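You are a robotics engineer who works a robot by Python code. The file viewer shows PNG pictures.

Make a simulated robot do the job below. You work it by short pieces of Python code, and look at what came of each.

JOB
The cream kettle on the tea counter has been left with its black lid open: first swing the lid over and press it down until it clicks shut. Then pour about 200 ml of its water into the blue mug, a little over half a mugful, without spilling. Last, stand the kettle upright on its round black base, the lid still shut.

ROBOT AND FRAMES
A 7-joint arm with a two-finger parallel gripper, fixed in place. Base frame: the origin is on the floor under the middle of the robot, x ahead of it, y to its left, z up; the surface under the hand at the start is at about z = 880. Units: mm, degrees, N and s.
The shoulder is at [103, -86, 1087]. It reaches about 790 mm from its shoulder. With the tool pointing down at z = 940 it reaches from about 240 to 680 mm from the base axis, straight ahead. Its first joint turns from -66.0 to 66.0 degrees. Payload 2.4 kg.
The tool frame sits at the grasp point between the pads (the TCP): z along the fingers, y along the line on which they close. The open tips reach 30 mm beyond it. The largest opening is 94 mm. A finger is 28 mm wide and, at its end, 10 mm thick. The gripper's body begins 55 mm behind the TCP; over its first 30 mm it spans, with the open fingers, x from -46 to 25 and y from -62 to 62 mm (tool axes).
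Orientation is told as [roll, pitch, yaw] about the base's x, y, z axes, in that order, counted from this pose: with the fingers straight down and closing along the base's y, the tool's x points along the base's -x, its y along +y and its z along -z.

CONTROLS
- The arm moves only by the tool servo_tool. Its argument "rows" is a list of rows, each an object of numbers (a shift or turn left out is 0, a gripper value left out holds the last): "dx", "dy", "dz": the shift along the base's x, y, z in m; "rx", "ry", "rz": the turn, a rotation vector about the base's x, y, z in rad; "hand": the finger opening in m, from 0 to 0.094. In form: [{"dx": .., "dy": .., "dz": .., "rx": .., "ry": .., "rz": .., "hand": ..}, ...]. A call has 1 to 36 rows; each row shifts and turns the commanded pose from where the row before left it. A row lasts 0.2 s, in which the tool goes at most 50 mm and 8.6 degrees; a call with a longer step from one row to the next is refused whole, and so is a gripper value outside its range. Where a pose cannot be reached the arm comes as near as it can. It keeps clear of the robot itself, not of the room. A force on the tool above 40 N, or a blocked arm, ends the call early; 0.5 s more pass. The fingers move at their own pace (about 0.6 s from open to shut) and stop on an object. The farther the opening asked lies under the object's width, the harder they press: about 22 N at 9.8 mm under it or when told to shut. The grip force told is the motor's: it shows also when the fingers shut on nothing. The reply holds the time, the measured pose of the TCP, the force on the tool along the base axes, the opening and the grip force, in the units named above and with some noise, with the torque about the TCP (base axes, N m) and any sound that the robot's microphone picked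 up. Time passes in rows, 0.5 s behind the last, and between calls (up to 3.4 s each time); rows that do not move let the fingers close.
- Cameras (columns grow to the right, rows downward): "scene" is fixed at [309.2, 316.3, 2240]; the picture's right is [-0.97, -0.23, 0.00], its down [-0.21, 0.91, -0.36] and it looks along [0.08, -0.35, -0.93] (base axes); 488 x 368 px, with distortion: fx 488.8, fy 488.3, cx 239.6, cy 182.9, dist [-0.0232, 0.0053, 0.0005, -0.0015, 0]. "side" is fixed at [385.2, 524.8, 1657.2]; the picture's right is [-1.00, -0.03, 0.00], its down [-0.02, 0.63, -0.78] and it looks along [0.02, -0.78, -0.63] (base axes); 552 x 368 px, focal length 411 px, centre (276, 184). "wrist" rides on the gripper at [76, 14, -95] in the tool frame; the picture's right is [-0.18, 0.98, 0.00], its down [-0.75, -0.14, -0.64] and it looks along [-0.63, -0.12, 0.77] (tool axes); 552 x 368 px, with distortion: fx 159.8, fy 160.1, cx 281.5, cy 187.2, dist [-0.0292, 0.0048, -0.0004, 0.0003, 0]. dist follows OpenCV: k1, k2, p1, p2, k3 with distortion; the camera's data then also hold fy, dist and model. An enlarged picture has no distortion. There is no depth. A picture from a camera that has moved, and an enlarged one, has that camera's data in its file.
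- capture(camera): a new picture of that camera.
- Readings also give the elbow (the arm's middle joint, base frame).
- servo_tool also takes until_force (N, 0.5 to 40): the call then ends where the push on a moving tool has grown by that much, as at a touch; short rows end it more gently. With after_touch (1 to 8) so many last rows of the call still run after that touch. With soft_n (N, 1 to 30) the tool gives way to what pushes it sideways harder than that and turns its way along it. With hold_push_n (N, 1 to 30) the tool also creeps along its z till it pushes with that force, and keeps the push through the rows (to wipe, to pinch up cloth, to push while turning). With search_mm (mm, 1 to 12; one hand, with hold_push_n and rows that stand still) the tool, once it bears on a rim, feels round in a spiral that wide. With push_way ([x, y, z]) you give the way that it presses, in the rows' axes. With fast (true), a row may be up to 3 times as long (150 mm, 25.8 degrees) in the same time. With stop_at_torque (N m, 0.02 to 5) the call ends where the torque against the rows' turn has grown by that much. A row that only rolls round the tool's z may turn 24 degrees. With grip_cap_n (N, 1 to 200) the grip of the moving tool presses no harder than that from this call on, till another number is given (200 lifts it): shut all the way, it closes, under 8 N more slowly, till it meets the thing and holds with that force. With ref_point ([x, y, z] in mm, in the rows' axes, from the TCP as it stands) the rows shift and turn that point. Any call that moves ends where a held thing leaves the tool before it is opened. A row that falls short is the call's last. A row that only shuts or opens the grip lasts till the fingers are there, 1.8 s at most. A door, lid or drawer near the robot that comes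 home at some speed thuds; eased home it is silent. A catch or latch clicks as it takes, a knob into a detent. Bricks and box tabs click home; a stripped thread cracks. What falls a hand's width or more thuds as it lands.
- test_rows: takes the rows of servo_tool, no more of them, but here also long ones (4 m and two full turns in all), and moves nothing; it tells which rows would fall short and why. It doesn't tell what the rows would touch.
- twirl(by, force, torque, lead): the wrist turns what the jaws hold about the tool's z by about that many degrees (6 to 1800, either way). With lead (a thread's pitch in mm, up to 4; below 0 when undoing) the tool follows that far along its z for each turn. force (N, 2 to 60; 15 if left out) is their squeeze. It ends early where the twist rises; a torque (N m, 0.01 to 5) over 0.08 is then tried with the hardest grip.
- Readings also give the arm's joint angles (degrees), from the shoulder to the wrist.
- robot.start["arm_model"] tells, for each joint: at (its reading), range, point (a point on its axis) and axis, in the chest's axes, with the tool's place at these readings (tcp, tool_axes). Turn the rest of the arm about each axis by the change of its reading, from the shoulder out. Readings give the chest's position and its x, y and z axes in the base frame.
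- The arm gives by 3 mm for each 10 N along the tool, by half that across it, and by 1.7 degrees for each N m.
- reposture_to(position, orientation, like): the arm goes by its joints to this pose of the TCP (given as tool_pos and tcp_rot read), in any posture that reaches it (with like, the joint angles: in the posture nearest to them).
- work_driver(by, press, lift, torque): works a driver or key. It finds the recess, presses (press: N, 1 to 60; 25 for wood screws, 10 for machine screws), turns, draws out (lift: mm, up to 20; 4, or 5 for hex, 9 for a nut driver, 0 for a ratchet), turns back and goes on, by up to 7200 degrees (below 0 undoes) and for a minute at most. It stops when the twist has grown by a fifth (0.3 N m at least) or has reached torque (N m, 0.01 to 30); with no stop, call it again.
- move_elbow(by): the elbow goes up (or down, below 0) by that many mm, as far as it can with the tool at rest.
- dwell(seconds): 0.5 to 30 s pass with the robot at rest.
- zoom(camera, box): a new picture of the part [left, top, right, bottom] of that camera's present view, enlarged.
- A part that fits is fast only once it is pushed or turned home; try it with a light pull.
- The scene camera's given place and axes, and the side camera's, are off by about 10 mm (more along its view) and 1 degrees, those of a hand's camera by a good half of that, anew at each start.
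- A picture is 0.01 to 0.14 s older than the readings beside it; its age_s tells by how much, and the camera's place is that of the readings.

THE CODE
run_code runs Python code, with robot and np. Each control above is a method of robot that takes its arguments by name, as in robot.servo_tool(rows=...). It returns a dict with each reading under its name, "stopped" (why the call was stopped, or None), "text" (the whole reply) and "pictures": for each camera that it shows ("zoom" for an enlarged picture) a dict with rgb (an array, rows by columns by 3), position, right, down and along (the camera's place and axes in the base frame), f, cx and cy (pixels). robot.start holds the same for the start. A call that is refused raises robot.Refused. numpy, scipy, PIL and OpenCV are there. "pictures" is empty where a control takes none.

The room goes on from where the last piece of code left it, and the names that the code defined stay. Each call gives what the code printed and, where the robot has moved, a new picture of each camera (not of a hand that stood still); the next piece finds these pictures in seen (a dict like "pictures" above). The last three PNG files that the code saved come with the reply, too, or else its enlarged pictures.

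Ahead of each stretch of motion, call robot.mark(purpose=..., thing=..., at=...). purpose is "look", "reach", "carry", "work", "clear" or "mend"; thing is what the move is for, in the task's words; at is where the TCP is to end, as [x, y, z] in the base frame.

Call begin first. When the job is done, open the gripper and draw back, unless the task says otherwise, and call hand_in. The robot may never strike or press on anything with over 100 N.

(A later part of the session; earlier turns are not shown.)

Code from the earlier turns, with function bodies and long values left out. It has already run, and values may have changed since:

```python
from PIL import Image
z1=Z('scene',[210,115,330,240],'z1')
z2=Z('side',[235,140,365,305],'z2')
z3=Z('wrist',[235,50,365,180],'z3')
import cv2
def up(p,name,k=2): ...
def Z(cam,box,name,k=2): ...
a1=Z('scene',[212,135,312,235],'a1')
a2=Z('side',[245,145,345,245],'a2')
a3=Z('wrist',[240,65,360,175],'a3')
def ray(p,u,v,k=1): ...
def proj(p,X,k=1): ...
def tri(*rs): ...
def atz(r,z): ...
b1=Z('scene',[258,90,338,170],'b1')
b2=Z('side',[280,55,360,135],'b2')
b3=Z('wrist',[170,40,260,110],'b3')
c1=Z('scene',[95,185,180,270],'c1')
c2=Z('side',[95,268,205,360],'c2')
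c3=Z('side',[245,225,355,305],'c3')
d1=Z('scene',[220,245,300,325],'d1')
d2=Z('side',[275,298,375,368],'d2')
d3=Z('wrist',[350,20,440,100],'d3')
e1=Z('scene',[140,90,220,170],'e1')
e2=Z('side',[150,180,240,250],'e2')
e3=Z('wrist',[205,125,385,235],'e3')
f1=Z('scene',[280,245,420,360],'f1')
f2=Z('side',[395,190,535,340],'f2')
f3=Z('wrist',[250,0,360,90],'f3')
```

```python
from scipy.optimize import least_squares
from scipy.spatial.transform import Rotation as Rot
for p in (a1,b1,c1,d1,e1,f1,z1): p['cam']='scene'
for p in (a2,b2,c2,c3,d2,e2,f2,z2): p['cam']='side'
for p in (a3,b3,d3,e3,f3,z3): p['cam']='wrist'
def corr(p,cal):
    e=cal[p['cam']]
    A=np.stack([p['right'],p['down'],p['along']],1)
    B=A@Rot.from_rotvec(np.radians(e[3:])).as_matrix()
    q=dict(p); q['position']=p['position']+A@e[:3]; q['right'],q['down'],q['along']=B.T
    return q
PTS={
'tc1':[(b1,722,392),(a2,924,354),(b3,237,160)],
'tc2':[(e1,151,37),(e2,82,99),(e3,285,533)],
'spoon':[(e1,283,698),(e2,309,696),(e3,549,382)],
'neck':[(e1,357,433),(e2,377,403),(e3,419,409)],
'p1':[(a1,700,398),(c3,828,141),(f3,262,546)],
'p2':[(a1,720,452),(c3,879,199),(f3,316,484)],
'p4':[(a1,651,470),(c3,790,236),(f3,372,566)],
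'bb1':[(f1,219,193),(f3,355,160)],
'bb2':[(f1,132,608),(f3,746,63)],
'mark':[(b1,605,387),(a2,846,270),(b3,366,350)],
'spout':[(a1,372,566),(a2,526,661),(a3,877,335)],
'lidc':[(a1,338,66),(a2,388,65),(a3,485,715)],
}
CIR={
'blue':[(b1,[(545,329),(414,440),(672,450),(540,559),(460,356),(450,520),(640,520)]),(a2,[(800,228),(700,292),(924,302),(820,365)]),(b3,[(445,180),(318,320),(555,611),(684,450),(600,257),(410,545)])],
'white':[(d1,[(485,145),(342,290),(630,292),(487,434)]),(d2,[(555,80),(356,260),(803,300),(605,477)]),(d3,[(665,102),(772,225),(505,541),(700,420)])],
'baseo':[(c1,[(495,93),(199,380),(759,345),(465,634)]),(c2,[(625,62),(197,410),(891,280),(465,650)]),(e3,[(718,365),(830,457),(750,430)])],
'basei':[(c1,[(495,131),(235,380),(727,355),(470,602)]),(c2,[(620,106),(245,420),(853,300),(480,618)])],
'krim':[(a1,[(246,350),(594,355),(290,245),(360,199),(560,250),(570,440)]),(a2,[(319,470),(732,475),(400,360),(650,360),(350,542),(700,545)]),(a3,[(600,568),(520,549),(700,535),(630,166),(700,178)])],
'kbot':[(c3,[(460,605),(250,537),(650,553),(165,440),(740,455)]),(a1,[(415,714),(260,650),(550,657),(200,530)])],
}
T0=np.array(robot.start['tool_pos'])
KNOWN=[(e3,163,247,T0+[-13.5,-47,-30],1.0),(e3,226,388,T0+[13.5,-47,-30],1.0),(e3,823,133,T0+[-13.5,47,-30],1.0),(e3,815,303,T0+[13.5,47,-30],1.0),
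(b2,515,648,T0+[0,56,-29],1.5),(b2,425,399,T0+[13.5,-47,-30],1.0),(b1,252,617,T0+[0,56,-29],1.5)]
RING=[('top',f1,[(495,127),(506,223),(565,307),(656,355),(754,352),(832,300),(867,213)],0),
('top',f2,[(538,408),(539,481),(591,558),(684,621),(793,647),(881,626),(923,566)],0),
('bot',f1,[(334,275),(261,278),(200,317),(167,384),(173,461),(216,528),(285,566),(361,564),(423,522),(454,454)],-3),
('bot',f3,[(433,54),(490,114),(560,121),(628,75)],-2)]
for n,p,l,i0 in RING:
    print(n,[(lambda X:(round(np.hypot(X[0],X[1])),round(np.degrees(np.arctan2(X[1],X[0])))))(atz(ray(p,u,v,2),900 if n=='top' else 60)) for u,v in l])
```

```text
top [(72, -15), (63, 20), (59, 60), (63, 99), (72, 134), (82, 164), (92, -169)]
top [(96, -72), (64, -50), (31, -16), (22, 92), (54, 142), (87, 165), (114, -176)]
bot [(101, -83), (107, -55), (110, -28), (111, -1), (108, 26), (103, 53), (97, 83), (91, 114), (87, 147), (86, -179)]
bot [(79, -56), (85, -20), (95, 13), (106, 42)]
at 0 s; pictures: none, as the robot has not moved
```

```python
RING=[('top',f1,RING[0][2],0),('top',f2,RING[1][2],0),('bot',f1,RING[2][2],-3),('bot',f3,RING[3][2],-2)]
def rres(p,u,v,X,cal,k=2):
    q=corr(p,cal); uv=proj(q,X,k)[0]
    dist=(X-q['position'])@q['along']
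    return (uv-[u,v])/k/p['f']*dist   # mm
def unpack(x):
    cal={'scene':x[0:6],'side':x[6:12],'wrist':x[12:18]};i=18
    P={};C={}
    for n in PTS:P[n]=x[i:i+3];i+=3
    for n in CIR:C[n]=x[i:i+4];i+=4
    Rg={'top':x[i:i+3],'bot':x[i+3:i+6]}
    return cal,P,C,Rg
def fun(x,verbose=False):
    cal,P,C,Rg=unpack(x);r=[]
    for c in cal:
        s=0.6 if c=='wrist' else 1
        r+=list(cal[c]/(np.array([6,6,10,.6,.6,.6])*s))
    for n,obs in PTS.items():
        for p,u,v in obs:
            e=rres(p,u,v,P[n],cal); r+=list(e/(2 if n[:2]=='bb' else 1.0))
            if verbose:print(n,p['cam'],e.round(1))
    for n,obs in CIR.items():
        for p,l in obs:
            q=corr(p,cal)
            e=[np.hypot(*(atz(ray(q,u,v,2),C[n][2])[:2]-C[n][:2]))-C[n][3] for u,v in l]; r+=list(np.array(e)/0.8)
            if verbose:print(n,p['cam'],np.round(e,1))
    for p,u,v,X,s in KNOWN:
        e=rres(p,u,v,X,cal); r+=list(e/s)
        if verbose:print('known',p['cam'],e.round(1))
    for n,p,l,i0 in RING:
        R,H,a0=Rg[n]
        for j,(u,v) in enumerate(l):
            a=np.radians(a0+30*(j+i0)); e=rres(p,u,v,np.array([R*np.cos(a),R*np.sin(a),H]),cal); r+=list(e/2.5)
            if verbose:print(n,p['cam'],e.round(1))
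    r+=[(P['tc1'][2]-P['tc2'][2])/1.5,(P['tc1'][2]-880)/5]
    return np.array(r)
x0=[0]*18
for n,obs in PTS.items(): x0+=list(tri(*[ray(p,u,v,2) for p,u,v in obs])[0])
C0={'blue':[290,-330,975,40],'white':[300,100,975,42],'baseo':[660,50,900,88],'basei':[660,50,890,78],'krim':[372,-125,1070,58],'kbot':[372,-125,890,75]}
for n in CIR:x0+=C0[n]
x0+=[80,930,0,100,60,0]
sol=least_squares(fun,np.array(x0,float),loss='soft_l1',f_scale=1.5)
cal,P,C,Rg=unpack(sol.x); fun(sol.x,True)
for d in (cal,P,C,Rg):
    for k,v in d.items():print(k,v.round(1))
```

```text
tc1 scene [1.1 1. ]
tc1 side [-0.4  0.1]
tc1 wrist [-0.5  0.8]
tc2 scene [-0.2 -0.9]
tc2 side [ 0.3 -0.2]
tc2 wrist [ 1.  -0.4]
spoon scene [-0.2  0.2]
spoon side [-0.1 -0.3]
spoon wrist [-0.  -0.3]
neck scene [-0.2  0.5]
neck side [0.4 0.2]
neck wrist [-0.4  0.6]
p1 scene [ 0.1 -0.2]
p1 side [-0.5  0. ]
p1 wrist [ 0.1 -0.4]
p2 scene [0.  0.1]
p2 side [-0.8 -0.1]
p2 wrist [-0.  -0.5]
p4 scene [0.4 0.3]
p4 side [-0.2 -0.1]
p4 wrist [-0.1  0.2]
bb1 scene [-0. -0.]
bb1 wrist [-0. -0.]
bb2 scene [-0.3 -0. ]
bb2 wrist [-0.1 -0.2]
mark scene [ 0.6 -0.2]
mark side [-0.3  0. ]
mark wrist [0.4 0. ]
spout scene [-0.5 -0.2]
spout side [0.7 0.1]
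spout wrist [-0.   0.2]
lidc scene [0.7 0. ]
lidc side [-0.4  0.2]
lidc wrist [0.  0.3]
blue scene [-0.3  0.3  0.  -0.  -1.1  0.3 -1. ]
blue side [-0.2  0.3  1.2 -0.2]
blue wrist [ 0.2  0.1  0.2 -0.2 -0.3  0.3]
white scene [ 0.   0.2 -0.1  0.2]
white side [-0.1 -0.8  0.6 -0.1]
white wrist [-0.4 -0.3  0.4  0.2]
baseo scene [ 1.4 -0.1 -0.  -0.6]
baseo side [ 0.4  0.4 -0.1  0.6]
baseo wrist [-0.2 -0.1 -2.9]
basei scene [-0.2  0.2  0.1 -0.2]
basei side [-0.1  0.1  0.3 -0.1]
krim scene [ 0.4 -0.4 -0.3  0.   1.3  0.4]
krim side [ 0.2  0.2 -0.9  1.   0.7 -0.5]
krim wrist [ 0.3 -1.4 -0.  -0.7 -0.5]
kbot side [ 0.2 -0.4 -0.1  0.4 -0.3]
kbot scene [ 0.8 -0.9 -0.   0.2]
known wrist [0.7 0.1]
known wrist [0.7 0. ]
known wrist [-0.4  0.6]
known wrist [-0.4 -0.2]
known side [-0.5 -1. ]
known side [0.3 0.1]
known scene [ 0.  -1.8]
top scene [  5.7 -12.3]
top scene [ -0.7 -12.7]
top scene [ -6.5 -10.1]
top scene [-9.8 -5. ]
top scene [-9.7  1.5]
top scene [-6.5  7.1]
top scene [-0.6 10.9]
top side [-0.2 17.1]
top side [13.8 18.4]
top side [24.9 14.8]
top side [29.5  5.3]
top side [25.2 -7. ]
top side [ 13.9 -17.9]
top side [ -1.4 -24. ]
bot scene [0.4 0.3]
bot scene [-0.2 -0.3]
bot scene [-0.2  0. ]
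bot scene [0.3 0. ]
bot scene [0.  0.3]
bot scene [0.  0.2]
bot scene [0.1 0. ]
bot scene [ 0.2 -0.2]
bot scene [ 0.1 -0. ]
bot scene [-0.  -0.7]
bot wrist [-0.5  0.1]
bot wrist [-0.4 -0. ]
bot wrist [-0.4  0.1]
bot wrist [-0.6 -0.3]
scene [-1.2  1.2  5.9 -0.1  0.4 -0.4]
side [-0.7 -6.4 -2.1  0.2 -0.  -0.2]
wrist [-0.9  2.5 -1.2 -0.  -0.5 -0.3]
tc1 [ 204.4 -414.3  880.4]
tc2 [ 785.8 -413.7  880.1]
spoon [ 669.2 -186.5  883.3]
neck [ 670.6 -278.9  892.3]
p1 [ 268.2 -199.7  903.5]
p2 [ 256.2 -179.5  902.9]
p4 [ 280.4 -166.   902.2]
bb1 [  80.3 -145.    43. ]
bb2 [ 86.9 141.3  48.4]
mark [ 247.3 -364.1  962.5]
spout [ 369.   -48.1 1076.2]
lidc [ 411.4 -175.8 1181.2]
blue [ 263.5 -333.8  974.8   39.7]
white [300.   82.7 974.8  39.9]
baseo [667.6  14.3 903.6  89.7]
basei [668.8  12.9 895.9  79.1]
krim [ 369.9 -127.5 1076.3   59.4]
kbot [ 369.9 -128.7  895.9   79.7]
top [ 74.1 988.   -9.3]
bot [ 96.5 101.    0.2]
at 0 s; pictures: none, as the robot has not moved
```

```python
for i0 in (-1,):
    RING[1]=('top',f2,RING[1][2],i0)
    sol=least_squares(fun,np.array(x0,float),loss='soft_l1',f_scale=1.5)
    print(i0,sol.cost)
cal,P,C,Rg=unpack(sol.x)
import io,contextlib
b=io.StringIO()
with contextlib.redirect_stdout(b): fun(sol.x,True)
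print('\n'.join(l for l in b.getvalue().split('\n') if l[:3] in('top','kno')))
for d in (cal,P,C,Rg):
    for k,v in d.items():print(k,v.round(1))
def cr(p,u,v,k=2): return ray(corr(p,cal),u,v,k)
print('hinge',tri(cr(a1,455,203),cr(a2,524,325)))
print('knob',tri(cr(a1,478,58),cr(a3,358,545)))
print('knobstem',tri(cr(a1,471,82),cr(a3,400,535)))
print('lid corner-x',tri(cr(a2,680,68),cr(a3,440,390)))
g3=Z('wrist',[243,100,303,160],'g3')
g1=Z('scene',[232,155,284,215],'g1')
g4=Z('wrist',[285,60,335,100],'g4')
```

```text
-1 24.85284123067386
known wrist [ 0.9 -0.1]
known wrist [ 0.9 -0.2]
known wrist [-0.4  0.5]
known wrist [-0.4 -0.3]
known side [-0.5 -1.4]
known side [ 0.4 -0.2]
known scene [-0.  -1.4]
top scene [ 0.4 -0.2]
top scene [0.3 0.1]
top scene [-0.   0.2]
top scene [-0.1  0.1]
top scene [-0.   0.2]
top scene [-0.2  0.1]
top scene [0.1 0.3]
top side [0.3 0.1]
top side [ 0.2 -0.3]
top side [0.2 0.4]
top side [0.3 0.2]
top side [-0. -0.]
top side [0.3 0.1]
top side [0.2 0.3]
scene [-0.3  0.9  3.2 -0.1  0.4 -0.4]
side [-0.1 -5.4 -2.2  0.3 -0.1 -0.1]
wrist [-1.1  2.5 -1.6 -0.1 -0.5 -0.3]
tc1 [ 204.8 -414.8  880.1]
tc2 [ 787.1 -414.5  880.1]
spoon [ 670.2 -186.6  883.4]
neck [ 671.6 -279.2  892.5]
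p1 [ 268.6 -200.1  902.7]
p2 [ 256.6 -179.8  902.1]
p4 [ 280.9 -166.3  901.5]
bb1 [  80.7 -145.6   37. ]
bb2 [ 87.3 141.8  43. ]
mark [ 247.7 -365.1  961.4]
spout [ 369.4  -48.1 1075.8]
lidc [ 411.7 -176.  1181. ]
blue [ 263.8 -334.6  973.9   39.8]
white [300.3  82.9 974.3  39.9]
baseo [668.5  14.5 903.8  89.9]
basei [669.4  13.5 897.1  79.1]
krim [ 370.2 -127.7 1075.8   59.5]
kbot [ 370.5 -128.3  896.1   79.7]
top [7.500e+01 9.822e+02 1.000e-01]
bot [96.9 95.9  0.2]
hinge (array([ 370.6, -180. , 1084.3]), [0.2, 0.2])
knob (array([ 370.9, -202.2, 1154.6]), [0.0, 0.0])
knobstem (array([ 370.4, -191.5, 1155.9]), [1.1, 1.1])
lid corner-x (array([ 328.6, -173. , 1183.1]), [1.3, 1.3])
g3 {'f': 979.7, 'cx': 328.7, 'cy': 538.5, 'rgb': (372, 552, 3)}
g1 {'f': 3031.8, 'cx': 129.6, 'cy': 173.0, 'rgb': (372, 488, 3)}
g4 {'f': 1430.1, 'cx': 16.2, 'cy': 1156.9, 'rgb': (372, 552, 3)}
at 0 s; pictures: g3.png, g1.png, g4.png
```

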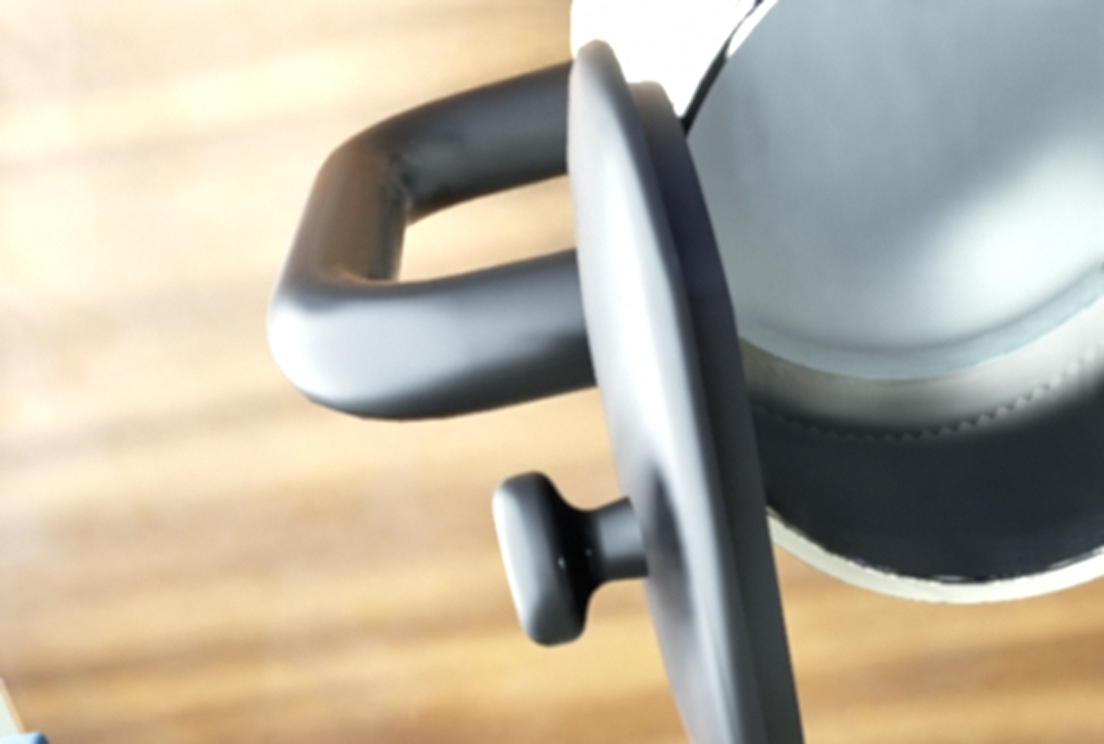

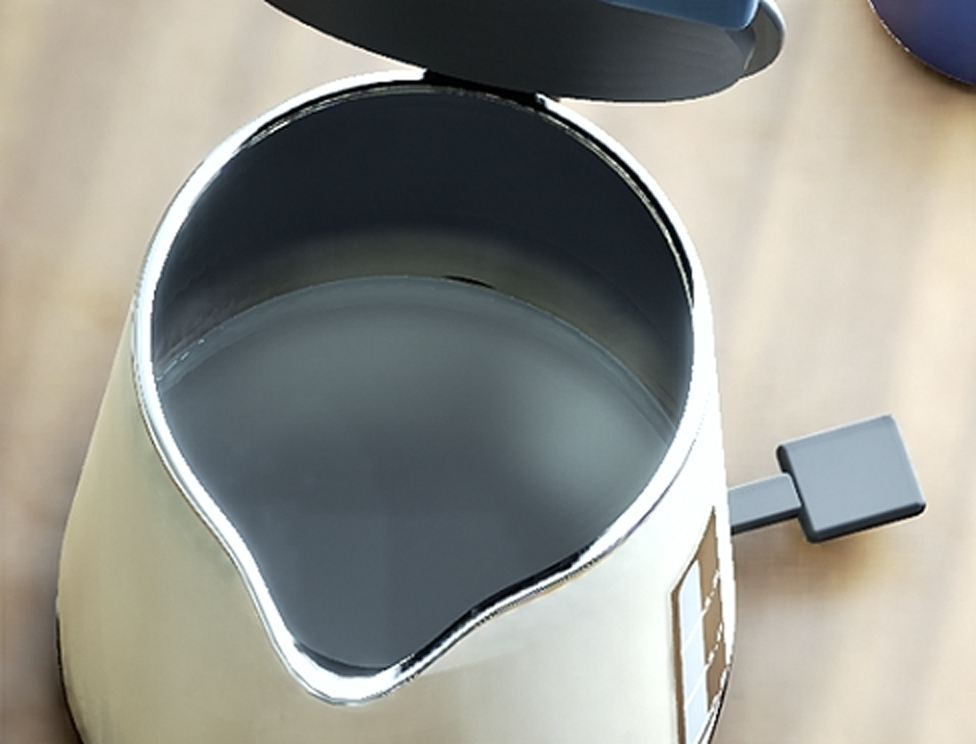

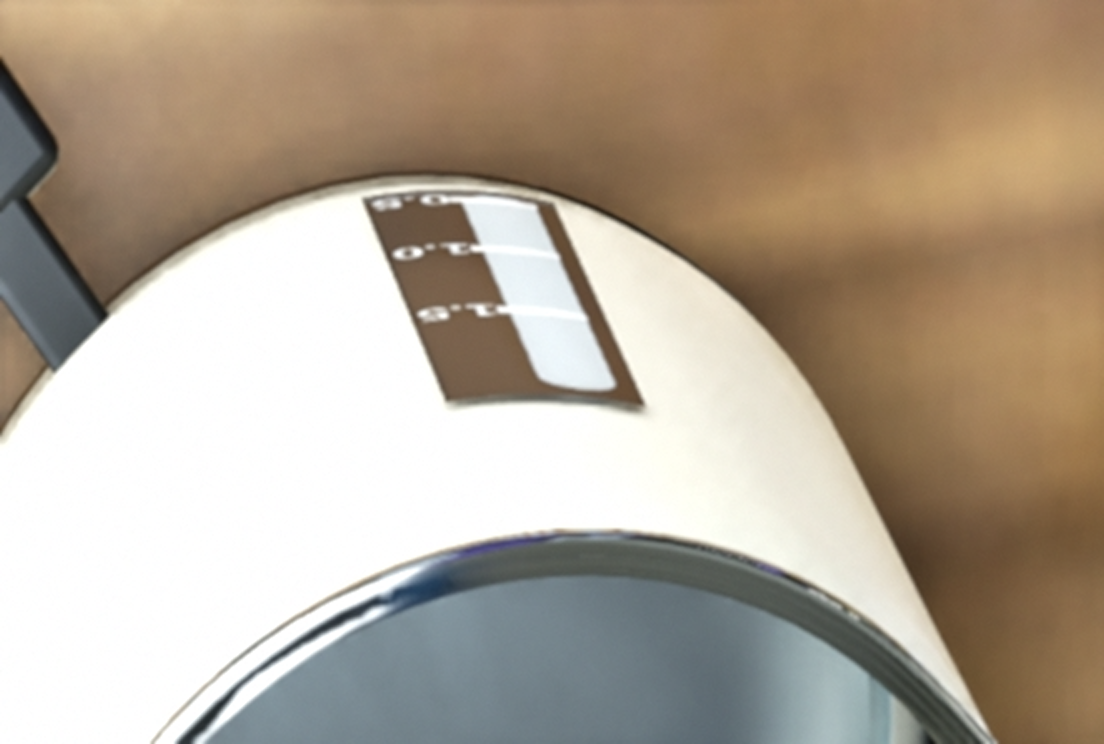

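```python
g3['cam']='wrist';g4['cam']='wrist';g1['cam']='scene'
def atx(r,x):
    o,d=r; return o+d*(x-o[0])/d[0]
for n,(u,v) in dict(top_root=(585,318),top_mid=(450,348),corner=(335,340),bar_top=(335,275),bar_mid=(350,225),bar_bot=(365,175),bot_mid=(470,145),bot_root=(570,118),knobtop=(503,558),knobin=(585,550),stem=(640,537)).items():
    print(n,atx(cr(g3,u,v),371.3).round(1))
print('bar edges',[atx(cr(g3,u,v),371.3).round(1) for u,v in [(292,250),(403,250),(270,320),(320,175),(407,225)]])
KC=np.array([370.3,-128.0])
def onwall(r,inset=3):
    o,d=r
    best=None
    for z in np.arange(1075,880,-0.25):
        X=atz(r,z); R=79.7+(59.5-79.7)*(z-896)/180-inset
        if np.hypot(*(X[:2]-KC))>R: return X.round(1)
for u,v in [(400,276),(250,308),(560,320),(650,393),(400,228)]: print('water scene',onwall(cr(g1,u,v)))
for u,v in [(890,378),(1000,355),(1080,305),(790,358),(890,437),(1020,395)]: print('water wrist',onwall(cr(g3,u,v)))
def outwall(r):
    for z in np.arange(1075,880,-0.25):
        X=atz(r,z); R=79.7+(59.5-79.7)*(z-896)/180
        if np.hypot(*(X[:2]-KC))<R: return X.round(1)
for u,v in [(490,200),(515,249),(540,312)]: print('marks',outwall(cr(g4,u,v)))
# overlay cone
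def overlay(p,curves,name,k=2):
    im=cv2.resize(p['rgb'],None,fx=k,fy=k,interpolation=cv2.INTER_CUBIC).copy()
    q=corr(p,cal)
    for c,col in curves:
        for u,v in proj(q,c,k):
            if abs(u)<5000 and abs(v)<5000: cv2.circle(im,(int(round(u)),int(round(v))),1,col,-1)
    Image.fromarray(im).save(name+'.png')
def circ(c,z,R,n=90):
    a=np.linspace(0,2*np.pi,n,endpoint=False); return np.stack([c[0]+R*np.cos(a),c[1]+R*np.sin(a),z+0*a],1)
cv=[(circ(KC,z,79.7+(59.5-79.7)*(z-896)/180),(255,0,0)) for z in (896,926,956,986,1016,1046,1076)]+[(circ(KC,880,77),(0,255,0))]
overlay(z2,cv,'o2');overlay(a1,cv,'o1');overlay(a3,cv,'o3')
```

```text
top_root [ 371.3 -198.3 1057.9]
top_mid [ 371.3 -222.9 1060.2]
corner [ 371.3 -246.6 1043.8]
bar_top [ 371.3 -252.2 1003.8]
bar_mid [ 371.3 -253.6  970.3]
bar_bot [ 371.3 -255.1  932.2]
bot_mid [ 371.3 -230.8  924.6]
bot_root [ 371.3 -207.2  918.7]
knobtop [ 371.3 -206.5 1151.8]
knobin [ 371.3 -194.5 1153.9]
stem [ 371.3 -186.7 1152.8]
bar edges [array([ 371.3, -265.1,  980.4]), array([ 371.3, -238.8,  996. ]), array([ 371.3, -262.5, 1024.6]), array([ 371.3, -267.1,  924.1]), array([ 371.3, -239.9,  978.8])]
water scene [ 387.6 -200.1  919. ]
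water scene [ 419.6 -183.   921.8]
water scene [ 349.  -199.4  916. ]
water scene [ 324.7 -187.1  914.5]
water scene [ 387.8 -195.3  960.5]
water wrist [ 442.4 -141.   927.2]
water wrist [ 442.3 -113.6  925.5]
water wrist [435.5 -92.9 920.8]
water wrist [ 434.  -164.8  924.2]
water wrist [ 435.6 -144.5  979.5]
water wrist [ 437.9 -113.3  963.2]
marks [ 296.3 -108.   922.8]
marks [ 299.6 -108.3  952. ]
marks [ 303.2 -109.6  985.8]
at 0 s; pictures: o2.png, o1.png, o3.png
```

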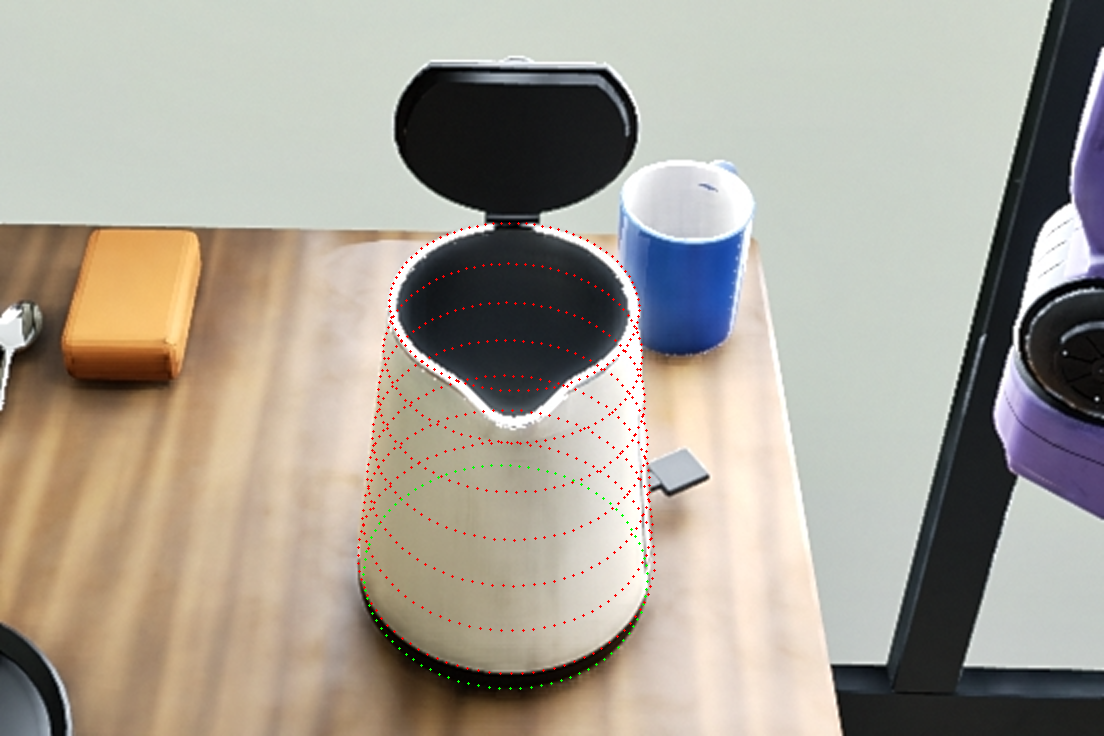

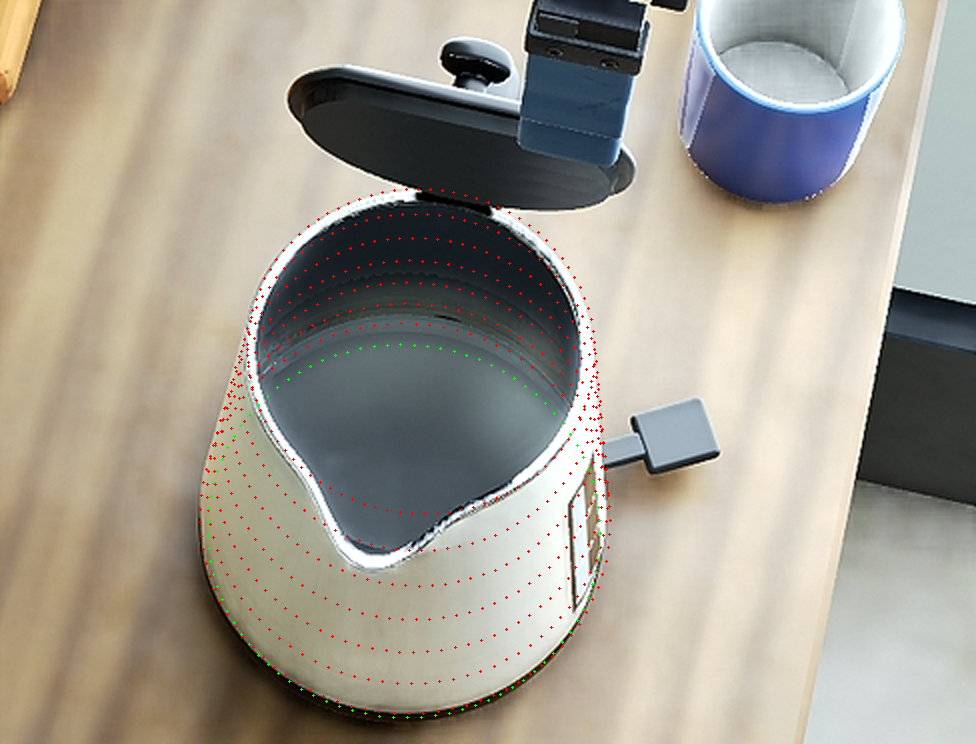

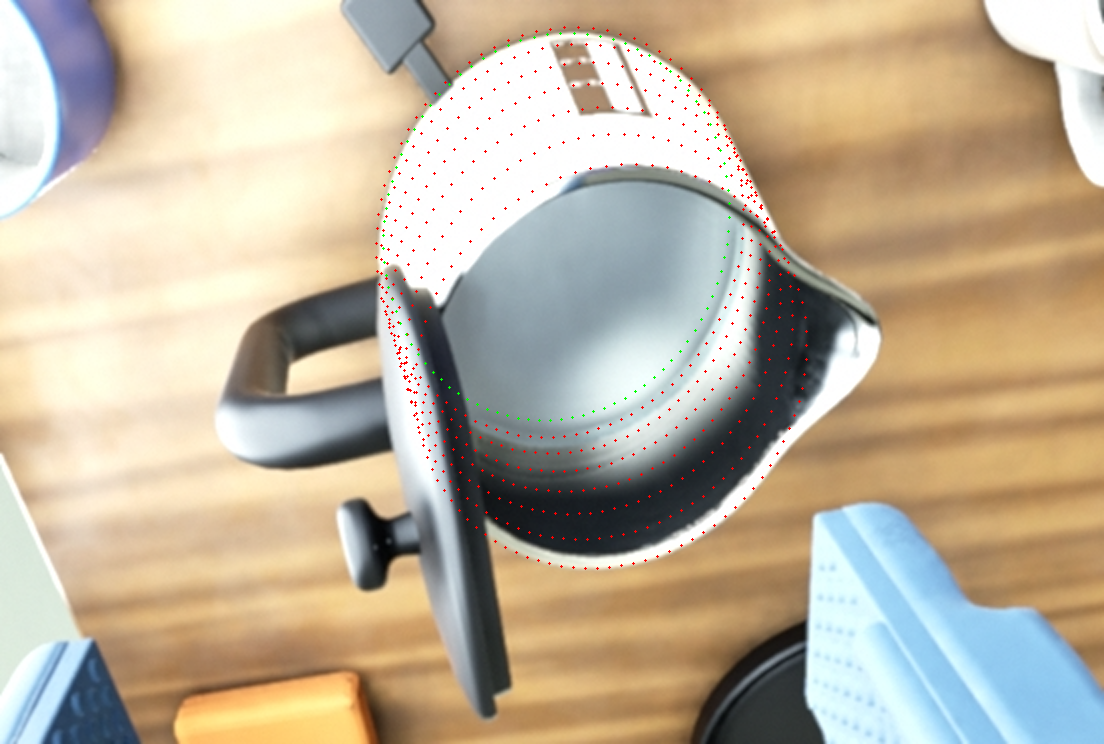

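```python
h2=Z('side',[280,0,400,130],'h2');h2['cam']='side'
S=dict(robot.start['pictures']['side']);S['cam']='side'
SC=dict(robot.start['pictures']['scene']);SC['cam']='scene'
print('floor/wall',atz(cr(f2,300,686),0),atz(cr(SC,325,203,1),0))
for u,v in [(130,311),(290,349)]:
    print([atz(cr(SC,u,v,1),z).round() for z in (880,1100,1150,1200)])
print(tri(cr(SC,130,311,1),cr(S,150,361,1)))
print('cabinet',tri(cr(SC,81,125,1),cr(S,74,15,1)))
h1=Z('scene',[0,0,488,368],'h1')
h3=Z('side',[0,0,552,368],'h3')
```

```text
h2 {'f': 1162.5, 'cx': 94.8, 'cy': 520.9, 'rgb': (368, 552, 3)}
floor/wall [ -90.29665438 -517.82501637    0.        ] [  63.46767884 -514.37407691    0.        ]
[array([619., 240., 880.]), array([ 569.,  253., 1100.]), array([ 558.,  255., 1150.]), array([ 546.,  258., 1200.])]
[array([180., 235., 880.]), array([ 201.,  248., 1100.]), array([ 205.,  251., 1150.]), array([ 210.,  254., 1200.])]
(array([ 557.3,  255.1, 1147.9]), [0.9, 0.9])
cabinet (array([ 648.6,    6.3, 1508.4]), [0.5, 0.5])
h1 {'f': 484.5, 'cx': 238.8, 'cy': 185.1, 'rgb': (372, 488, 3)}
h3 {'f': 410.7, 'cx': 276.0, 'cy': 184.0, 'rgb': (368, 552, 3)}
at 0 s; pictures: h2.png, h1.png, h3.png
```

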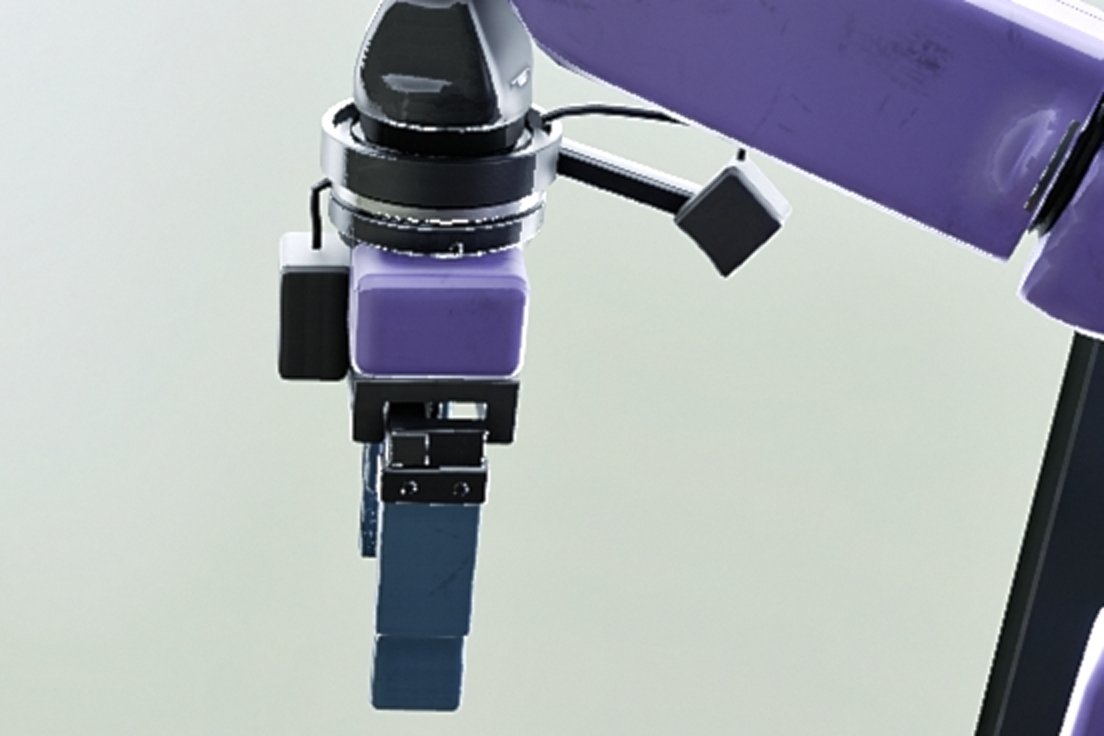

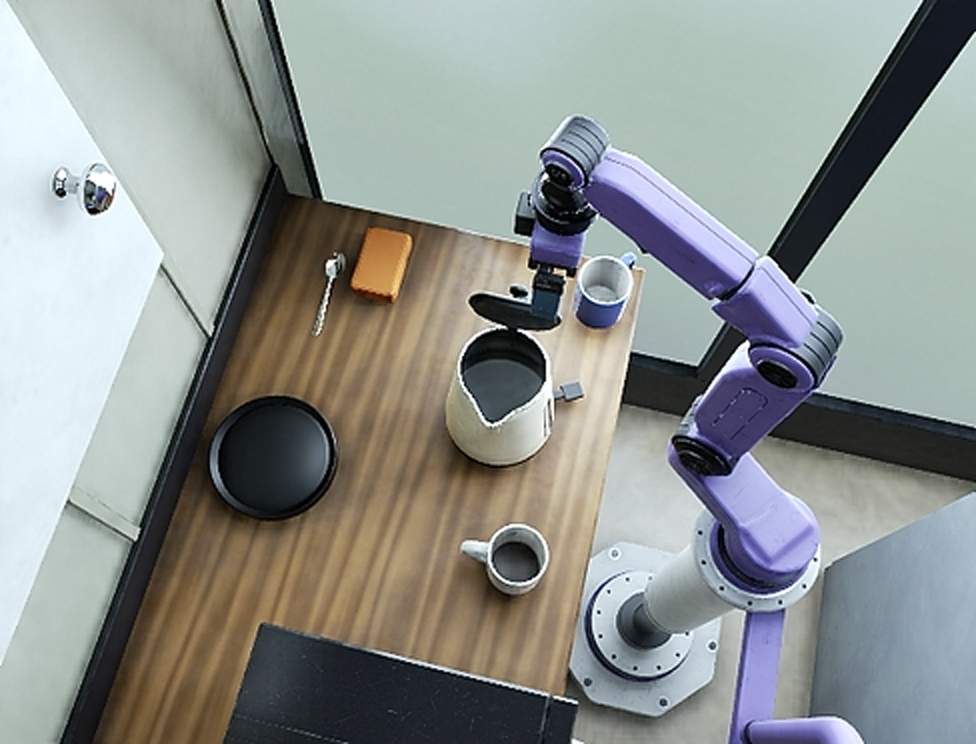

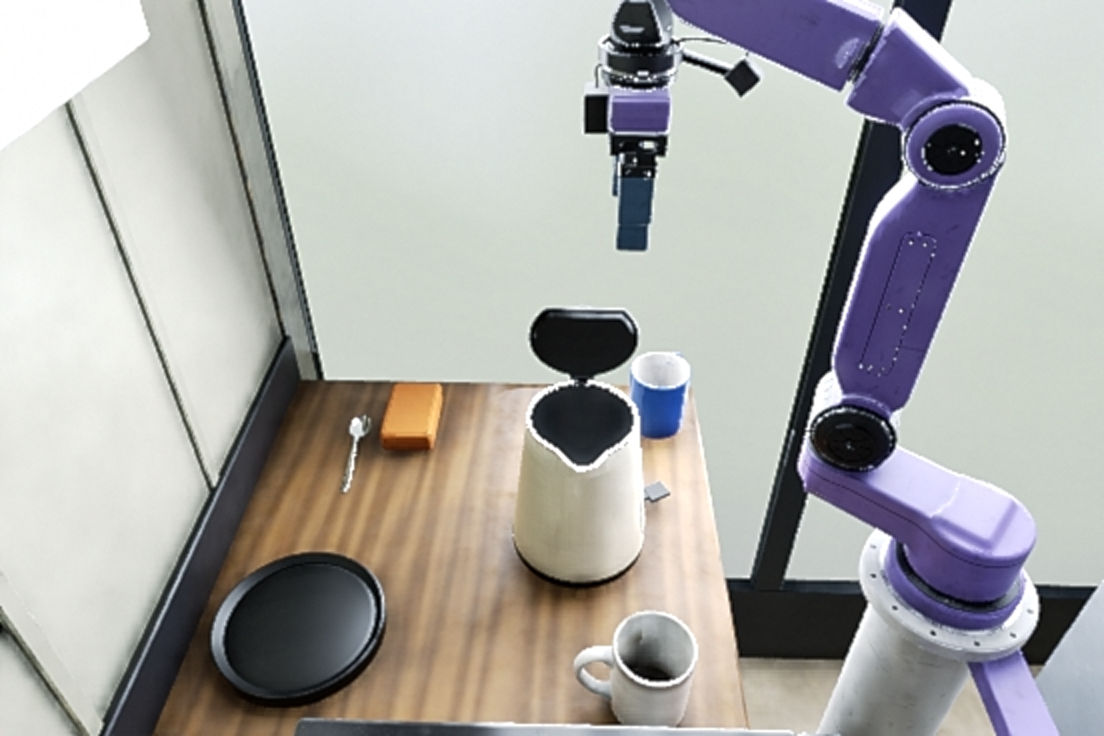

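```python
def aty(r,y):
    o,d=r; return o+d*(y-o[1])/d[1]
for n,u,v,y in [('camlow',727,276,-146),('camout',785,222,-146),('palm',515,442,-171+44),('palm2',355,442,-171+44),('box',280,378,-171+20),('step',467,635,-171+62),('fingtop',480,503,-171+62)]:
    print(n,(aty(cr(h2,u,v),y)-T0).round(1))
AM=robot.start['arm_model'];CH=np.array(robot.start['chest position'])
def fk(q,pts=False):
    R=np.eye(3);t=np.zeros(3);out=[]
    for i in range(7):
        a=np.array(AM['axis'][i]);p=np.array(AM['point'][i])
        out.append(R@p+t+CH)
        Ri=Rot.from_rotvec(a/np.linalg.norm(a)*np.radians(q[i]-AM['at'][i])).as_matrix()
        t=t+R@(p-Ri@p);R=R@Ri
    X=R@np.array(AM['tcp'])+t+CH; M=R@np.array(AM['tool_axes']).T
    return (X,M,out) if pts else (X,M)
R0=np.diag([-1.,1,-1])
def rpy2R(r): return Rot.from_euler('xyz',r,degrees=True).as_matrix()@R0
def R2rpy(R): return Rot.from_matrix(R@R0.T).as_euler('xyz',degrees=True)
def Rz(a): return Rot.from_euler('z',a,degrees=True).as_matrix()
def Ry(a): return Rot.from_euler('y',a,degrees=True).as_matrix()
def Rx(a): return Rot.from_euler('x',a,degrees=True).as_matrix()
lo,hi=np.array(AM['range']).T
def ik(X,R,q0,w=0.02):
    def f(q):
        x,M=fk(q); return np.r_[x-X,np.degrees(Rot.from_matrix(M@R.T).as_rotvec())*3,(q-q0)*w]
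    s=least_squares(f,np.clip(q0,lo+.01,hi-.01),bounds=(lo,hi)); return s.x,np.linalg.norm(s.fun[:6])
# kettle frame: origin bottom centre, x spout, z up
LIP=np.array([80,0,196.])
def Kpose(head,tilt): return Rz(head)@Ry(tilt)
for lean in (0,10,20):
    G_R=Ry(-lean)@Rz(180)@R0; G_p=np.array([-120,0,138.])
    q=np.array(robot.start['joint angles'])
    print('lean',lean)
    seq=[('grasp',np.r_[KC,880],Kpose(90.6,0)),('lift',np.r_[KC,980],Kpose(90.6,0)),('mid',np.r_[400,-220,980],Kpose(135,0)),('pre',np.r_[400,-330,980],Kpose(180,0))]
    for t,z in ((30,1120),(55,1050),(70,1005),(85,995)): seq.append((f'pour{t}',np.array([270,-335,z])-Kpose(180,t)@LIP,Kpose(180,t)))
    seq+=[('back',np.r_[400,-330,980],Kpose(180,0)),('m',np.r_[550,-130,960],Kpose(120,0)),('base',np.r_[669,14,940],Kpose(60,0))]
    for n,o,K in seq:
        q,e=ik(o+K@G_p,K@G_R,q); print(n,(o+K@G_p).round(),q.round(),round(e,1),fk(q,True)[2][5].round())
```

```text
camlow [-84.2  25.1  97.5]
camout [-98.4  25.1 113.3]
palm [-25.1  44.1  54.1]
palm2 [22.1 44.1 53.5]
box [44.6 20.1 62.9]
step [-13.9  62.1  -0.4]
fingtop [-14.4  62.1  43.1]
lean 0
grasp [ 372. -248. 1018.] [ 34.  -0.  16. 120.   0.  44.  56.] 0.0 [ 372. -248. 1216.]
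lift [ 372. -248. 1118.] [ 34.  -0.   6. 109.  -0.  65.  56.] 0.0 [ 372. -248. 1316.]
mid [ 485. -305. 1118.] [36. -5. 31. 73. -0. 76. 14.] 0.0 [ 485. -305. 1316.]
pre [ 520. -330. 1118.] [ 39.  -9.  42.  55.  -0.  84. -31.] 0.0 [ 520. -330. 1316.]
pour30 [ 472. -335. 1170.] [ 50. -12.  16.  91.  24.  52. -50.] 0.0 [ 373. -335. 1341.]
pour55 [ 432. -335. 1181.] [ 59. -11.   5. 115.  70.  40. -97.] 0.0 [ 270. -335. 1294.]
pour70 [ 393. -335. 1173.] [  61.   -4.    4.  130.   98.   53. -131.] 0.0 [ 207. -335. 1241.]
pour85 [ 345. -335. 1189.] [  64.    3.    5.  139.  106.   73. -145.] 0.0 [ 148. -335. 1206.]
back [ 520. -330. 1118.] [  64.  -48.   38.   65.  164.  -70. -172.] 81.1 [ 508. -251. 1298.]
m [ 610. -234. 1098.] [  22.   -7.   51.   44.  164.  -85. -133.] 47.9 [ 620. -180. 1288.]
base [ 609.  -90. 1078.] [  8.  -6.  40.  69. 164. -70. -57.] 45.6 [ 601.  -38. 1267.]
lean 10
grasp [ 372. -248. 1018.] [ 38.  -1.  20. 115.  10.  52.  46.] 0.0 [ 372. -282. 1213.]
lift [ 372. -248. 1118.] [ 38.  -1.  10. 104.   8.  72.  49.] 0.0 [ 372. -282. 1313.]
mid [ 485. -305. 1118.] [37. -5. 39. 60.  2. 91. 13.] 0.0 [ 509. -329. 1313.]
pre [ 520. -330. 1118.] [ 37.  -7.  51.  37.  -5. 100. -30.] 0.0 [ 554. -330. 1313.]
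pour30 [ 472. -335. 1170.] [ 46.  -9.  20.  82.  13.  63. -42.] 0.0 [ 405. -335. 1356.]
pour55 [ 432. -335. 1181.] [ 58. -13.   6. 108.  49.  42. -76.] 0.0 [ 292. -335. 1321.]
pour70 [ 393. -335. 1173.] [  62.   -9.    2.  124.   82.   45. -113.] 0.0 [ 221. -335. 1272.]
pour85 [ 345. -335. 1189.] [  64.    2.   -0.  135.   96.   62. -133.] 0.0 [ 154. -335. 1240.]
back [ 520. -330. 1118.] [ 32.  -1.  51.  38.  -5. 100. -31.] 0.1 [ 554. -330. 1313.]
m [ 610. -234. 1098.] [ 23.   0.  67.  11.   6. 108.  39.] 7.7 [ 616. -260. 1292.]
base [ 609.  -90. 1078.] [  2.  12.  40.  67.  10.  71. 103.] 0.0 [ 592. -120. 1273.]
lean 20
grasp [ 372. -248. 1018.] [ 41.  -1.  24. 110.  17.  60.  39.] 0.0 [ 372. -316. 1204.]
lift [ 372. -248. 1118.] [ 41.  -1.  15. 100.  15.  79.  45.] 0.0 [ 372. -316. 1304.]
mid [ 485. -305. 1118.] [ 37.  -4.  49.  45.   4. 106.  13.] 0.0 [ 533. -353. 1304.]
pre [ 520. -330. 1118.] [ 29.   1.  62.  18. -11. 115. -33.] 7.2 [ 579. -324. 1304.]
pour30 [ 472. -335. 1170.] [ 30.  10.  25.  72.   7.  75. -41.] 0.0 [ 438. -335. 1365.]
pour55 [ 432. -335. 1181.] [ 37.  14.   8. 100.  34.  52. -67.] 0.0 [ 319. -335. 1343.]
pour70 [ 393. -335. 1173.] [ 42.  17.   2. 118.  61.  49. -97.] 0.0 [ 241. -335. 1300.]
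pour85 [ 345. -335. 1189.] [  49.   23.   -2.  129.   79.   61. -120.] 0.0 [ 166. -335. 1273.]
back [ 520. -330. 1118.] [ 29.   1.  62.  18. -11. 115. -33.] 7.2 [ 579. -324. 1304.]
m [ 610. -234. 1098.] [ 25.   0.  68.  11.  13. 111.  40.] 24.2 [ 611. -280. 1283.]
base [ 609.  -90. 1078.] [ 5. 13. 38. 72. 21. 67. 95.] 0.0 [ 575. -149. 1264.]
at 0 s; pictures: none, as the robot has not moved
```

```python
from scipy.interpolate import PchipInterpolator
def mkrows(poses,start,hands=None):
    rows=[];p0,Rp=start
    for i,(p,R) in enumerate(poses):
        d=(np.array(p)-p0)/1000; rv=Rot.from_matrix(R@Rp.T).as_rotvec()
        row=dict(dx=d[0],dy=d[1],dz=d[2],rx=rv[0],ry=rv[1],rz=rv[2]); row={k:float(v) for k,v in row.items()}
        if hands is not None and hands[i] is not None: row['hand']=float(hands[i])
        rows.append(row);p0,Rp=np.array(p,float),R
    return rows
def ease(n,a=0.25):
    t=(np.arange(n)+0.5)/n; v=np.minimum(1,np.minimum(t,1-t)/a); s=np.cumsum(v); return s/s[-1]
def bez(Ps,s):
    Ps=[np.array(p,float) for p in Ps]
    while len(Ps)>1: Ps=[(1-s)*a+s*b for a,b in zip(Ps[:-1],Ps[1:])]
    return Ps[0]
def meas(r): return np.array(r['tool_pos'],float),rpy2R(r['tcp_rot'])
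def show(r): print(r['text'])
CMD=meas(robot.start)
end=np.array([371,-232,1181.])
poses=[(bez([CMD[0],[371,-245,1300],end],s),Rz(-0.1-89.3*s)@R0) for s in ease(14,0.2)]
rows=mkrows(poses,CMD,[0.0]+[None]*13)
print(robot.test_rows(rows=rows)['text'])
robot.mark(purpose='reach',thing='black lid of the kettle',at=end.tolist())
r=robot.servo_tool(rows=rows);show(r);CMD=poses[-1]
i3=Z('wrist',[190,60,390,240],'i3');i3['cam']='wrist'
i1=Z('scene',[212,115,312,215],'i1');i1['cam']='scene'
```

```text
every row is in reach
t: 3.2
tool_pos: [369.9, -233.2, 1180.8]
tcp_rot: [0.1, 0.3, -89.3]
wrist_force: [0.2, -0.1, -0.1]
ft_torque: [0.0, 0.04, -0.02]
finger_gap: 0.1
finger_force: 16.3
joint angles: [30.9, 2.0, 1.9, 100.5, 0.2, 77.7, 56.5]
elbow: [144.8, -89.8, 1411.2]
joints allow a turn about the tool's z of: [120.0, -240.0]
chest position: [-0.6, -0.1, 1119.8]
chest axes: [[1.0, 0.0, 0.0], [0.0, 1.0, 0.0], [0.0, 0.0, 1.0]]
i3 {'f': 323.5, 'cx': 258.1, 'cy': 263.7, 'rgb': (372, 552, 3)}
i1 {'f': 1816.5, 'cx': 160.3, 'cy': 252.9, 'rgb': (372, 488, 3)}
at 3 s; pictures: scene, wrist, side, i3.png, i1.png
```

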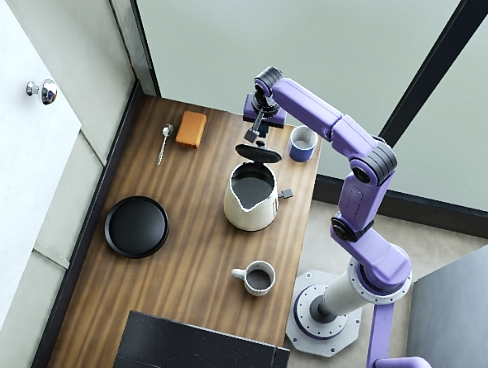

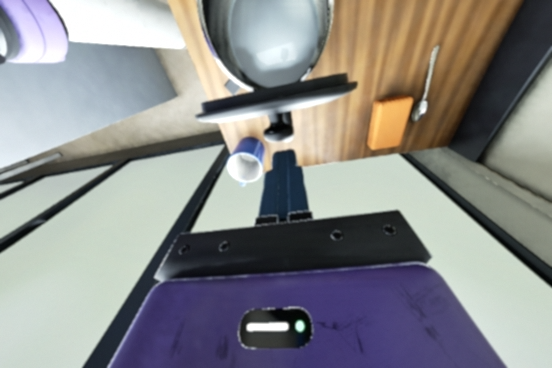

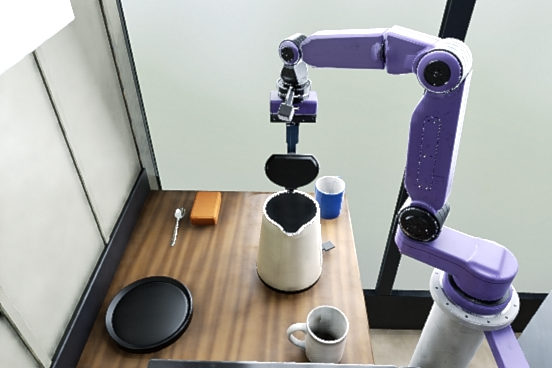

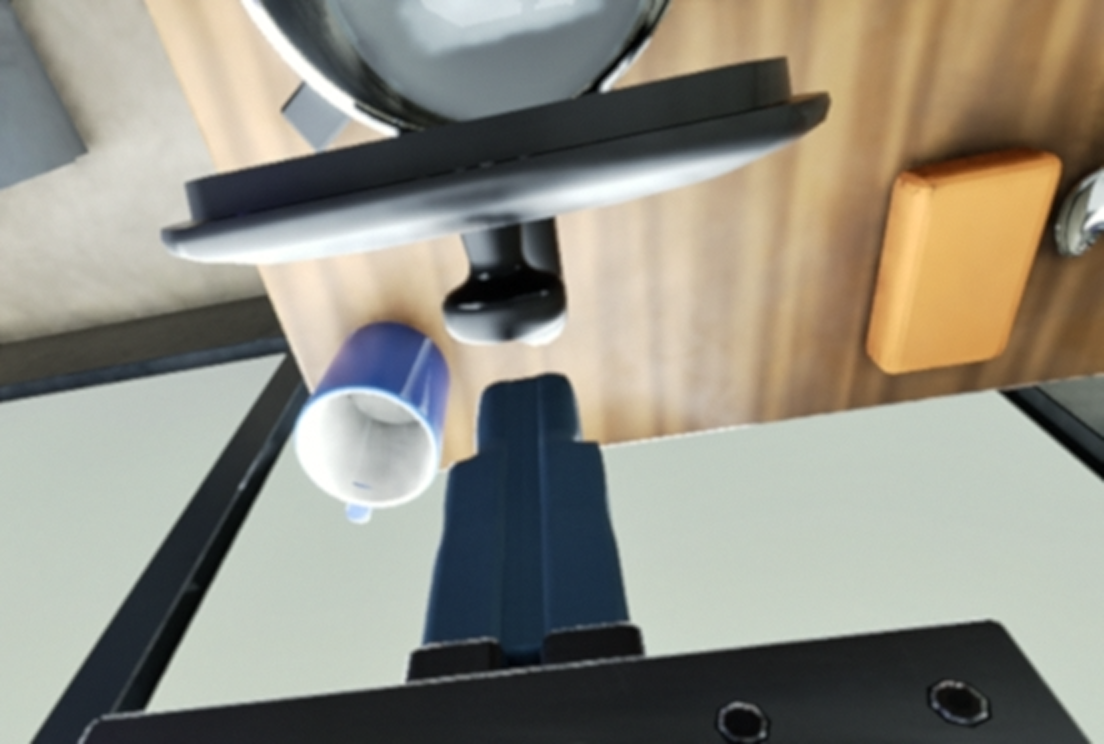

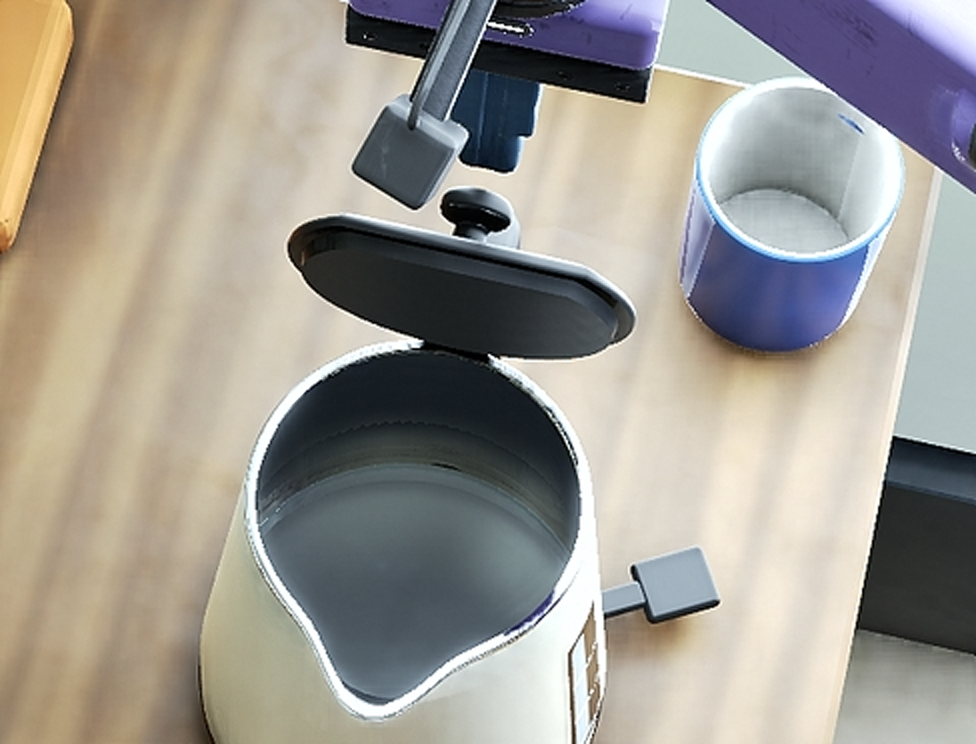

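```python
print('knob',tri(cr(i3,503,312),cr(g3,542,558),cr(i1,477,209)))
print('tip pred',proj(corr(i3,cal),meas(r)[0]+[0,13.5,-30],2))
HY,HZ=-183.,1084.
def edge(phi):
    a=np.radians(phi); rr=68+ (phi/90)**2*9
    return np.array([370.8,HY+rr*np.sin(a)-24*np.cos(a),HZ+rr*np.cos(a)+24*np.sin(a)])
RL=CMD[1]
pts=[CMD[0]+(edge(0)+[0,-14,30]-CMD[0])*s for s in (0.5,1)]+[edge(f)+[0,-14,30] for f in np.linspace(0,78,23)[1:]]
poses=[(p,RL) for p in pts]
print(np.round(pts[1]),np.round(pts[-1]))
rows=mkrows(poses,CMD)
robot.mark(purpose='work',thing='black lid of the kettle',at=pts[-1].tolist())
r=robot.servo_tool(rows=rows,until_force=7);show(r)
CMD=poses[-1] if not r['stopped'] else meas(r)
j3=Z('wrist',[160,20,420,240],'j3');j3['cam']='wrist'
j2=Z('side',[245,145,345,245],'j2');j2['cam']='side'
```

```text
knob (array([ 370.8, -201.6, 1156.3]), [2.2, 1.3, 1.0])
tip pred [[513.12889146 374.43007887]]
[ 371. -221. 1182.] [ 371. -129. 1153.]
t: 8.4
tool_pos: [370.9, -129.8, 1152.1]
tcp_rot: [0.0, 0.1, -89.3]
wrist_force: [-0.2, 0.2, 0.4]
ft_torque: [-0.02, -0.04, -0.01]
finger_gap: 0.1
finger_force: 15.9
joint angles: [21.2, -2.7, -6.0, 115.2, 0.2, 70.9, 70.8]
elbow: [120.3, -45.4, 1410.9]
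joints allow a turn about the tool's z of: [110.0, -260.0]
chest position: [-0.6, -0.1, 1119.8]
chest axes: [[1.0, 0.0, 0.0], [0.0, 1.0, 0.0], [0.0, 0.0, 1.0]]
heard: click
j3 {'f': 261.8, 'cx': 261.5, 'cy': 283.8, 'rgb': (372, 552, 3)}
j2 {'f': 1511.2, 'cx': 206.1, 'cy': 143.5, 'rgb': (368, 552, 3)}
at 8 s; pictures: scene, wrist, side, j3.png, j2.png
```

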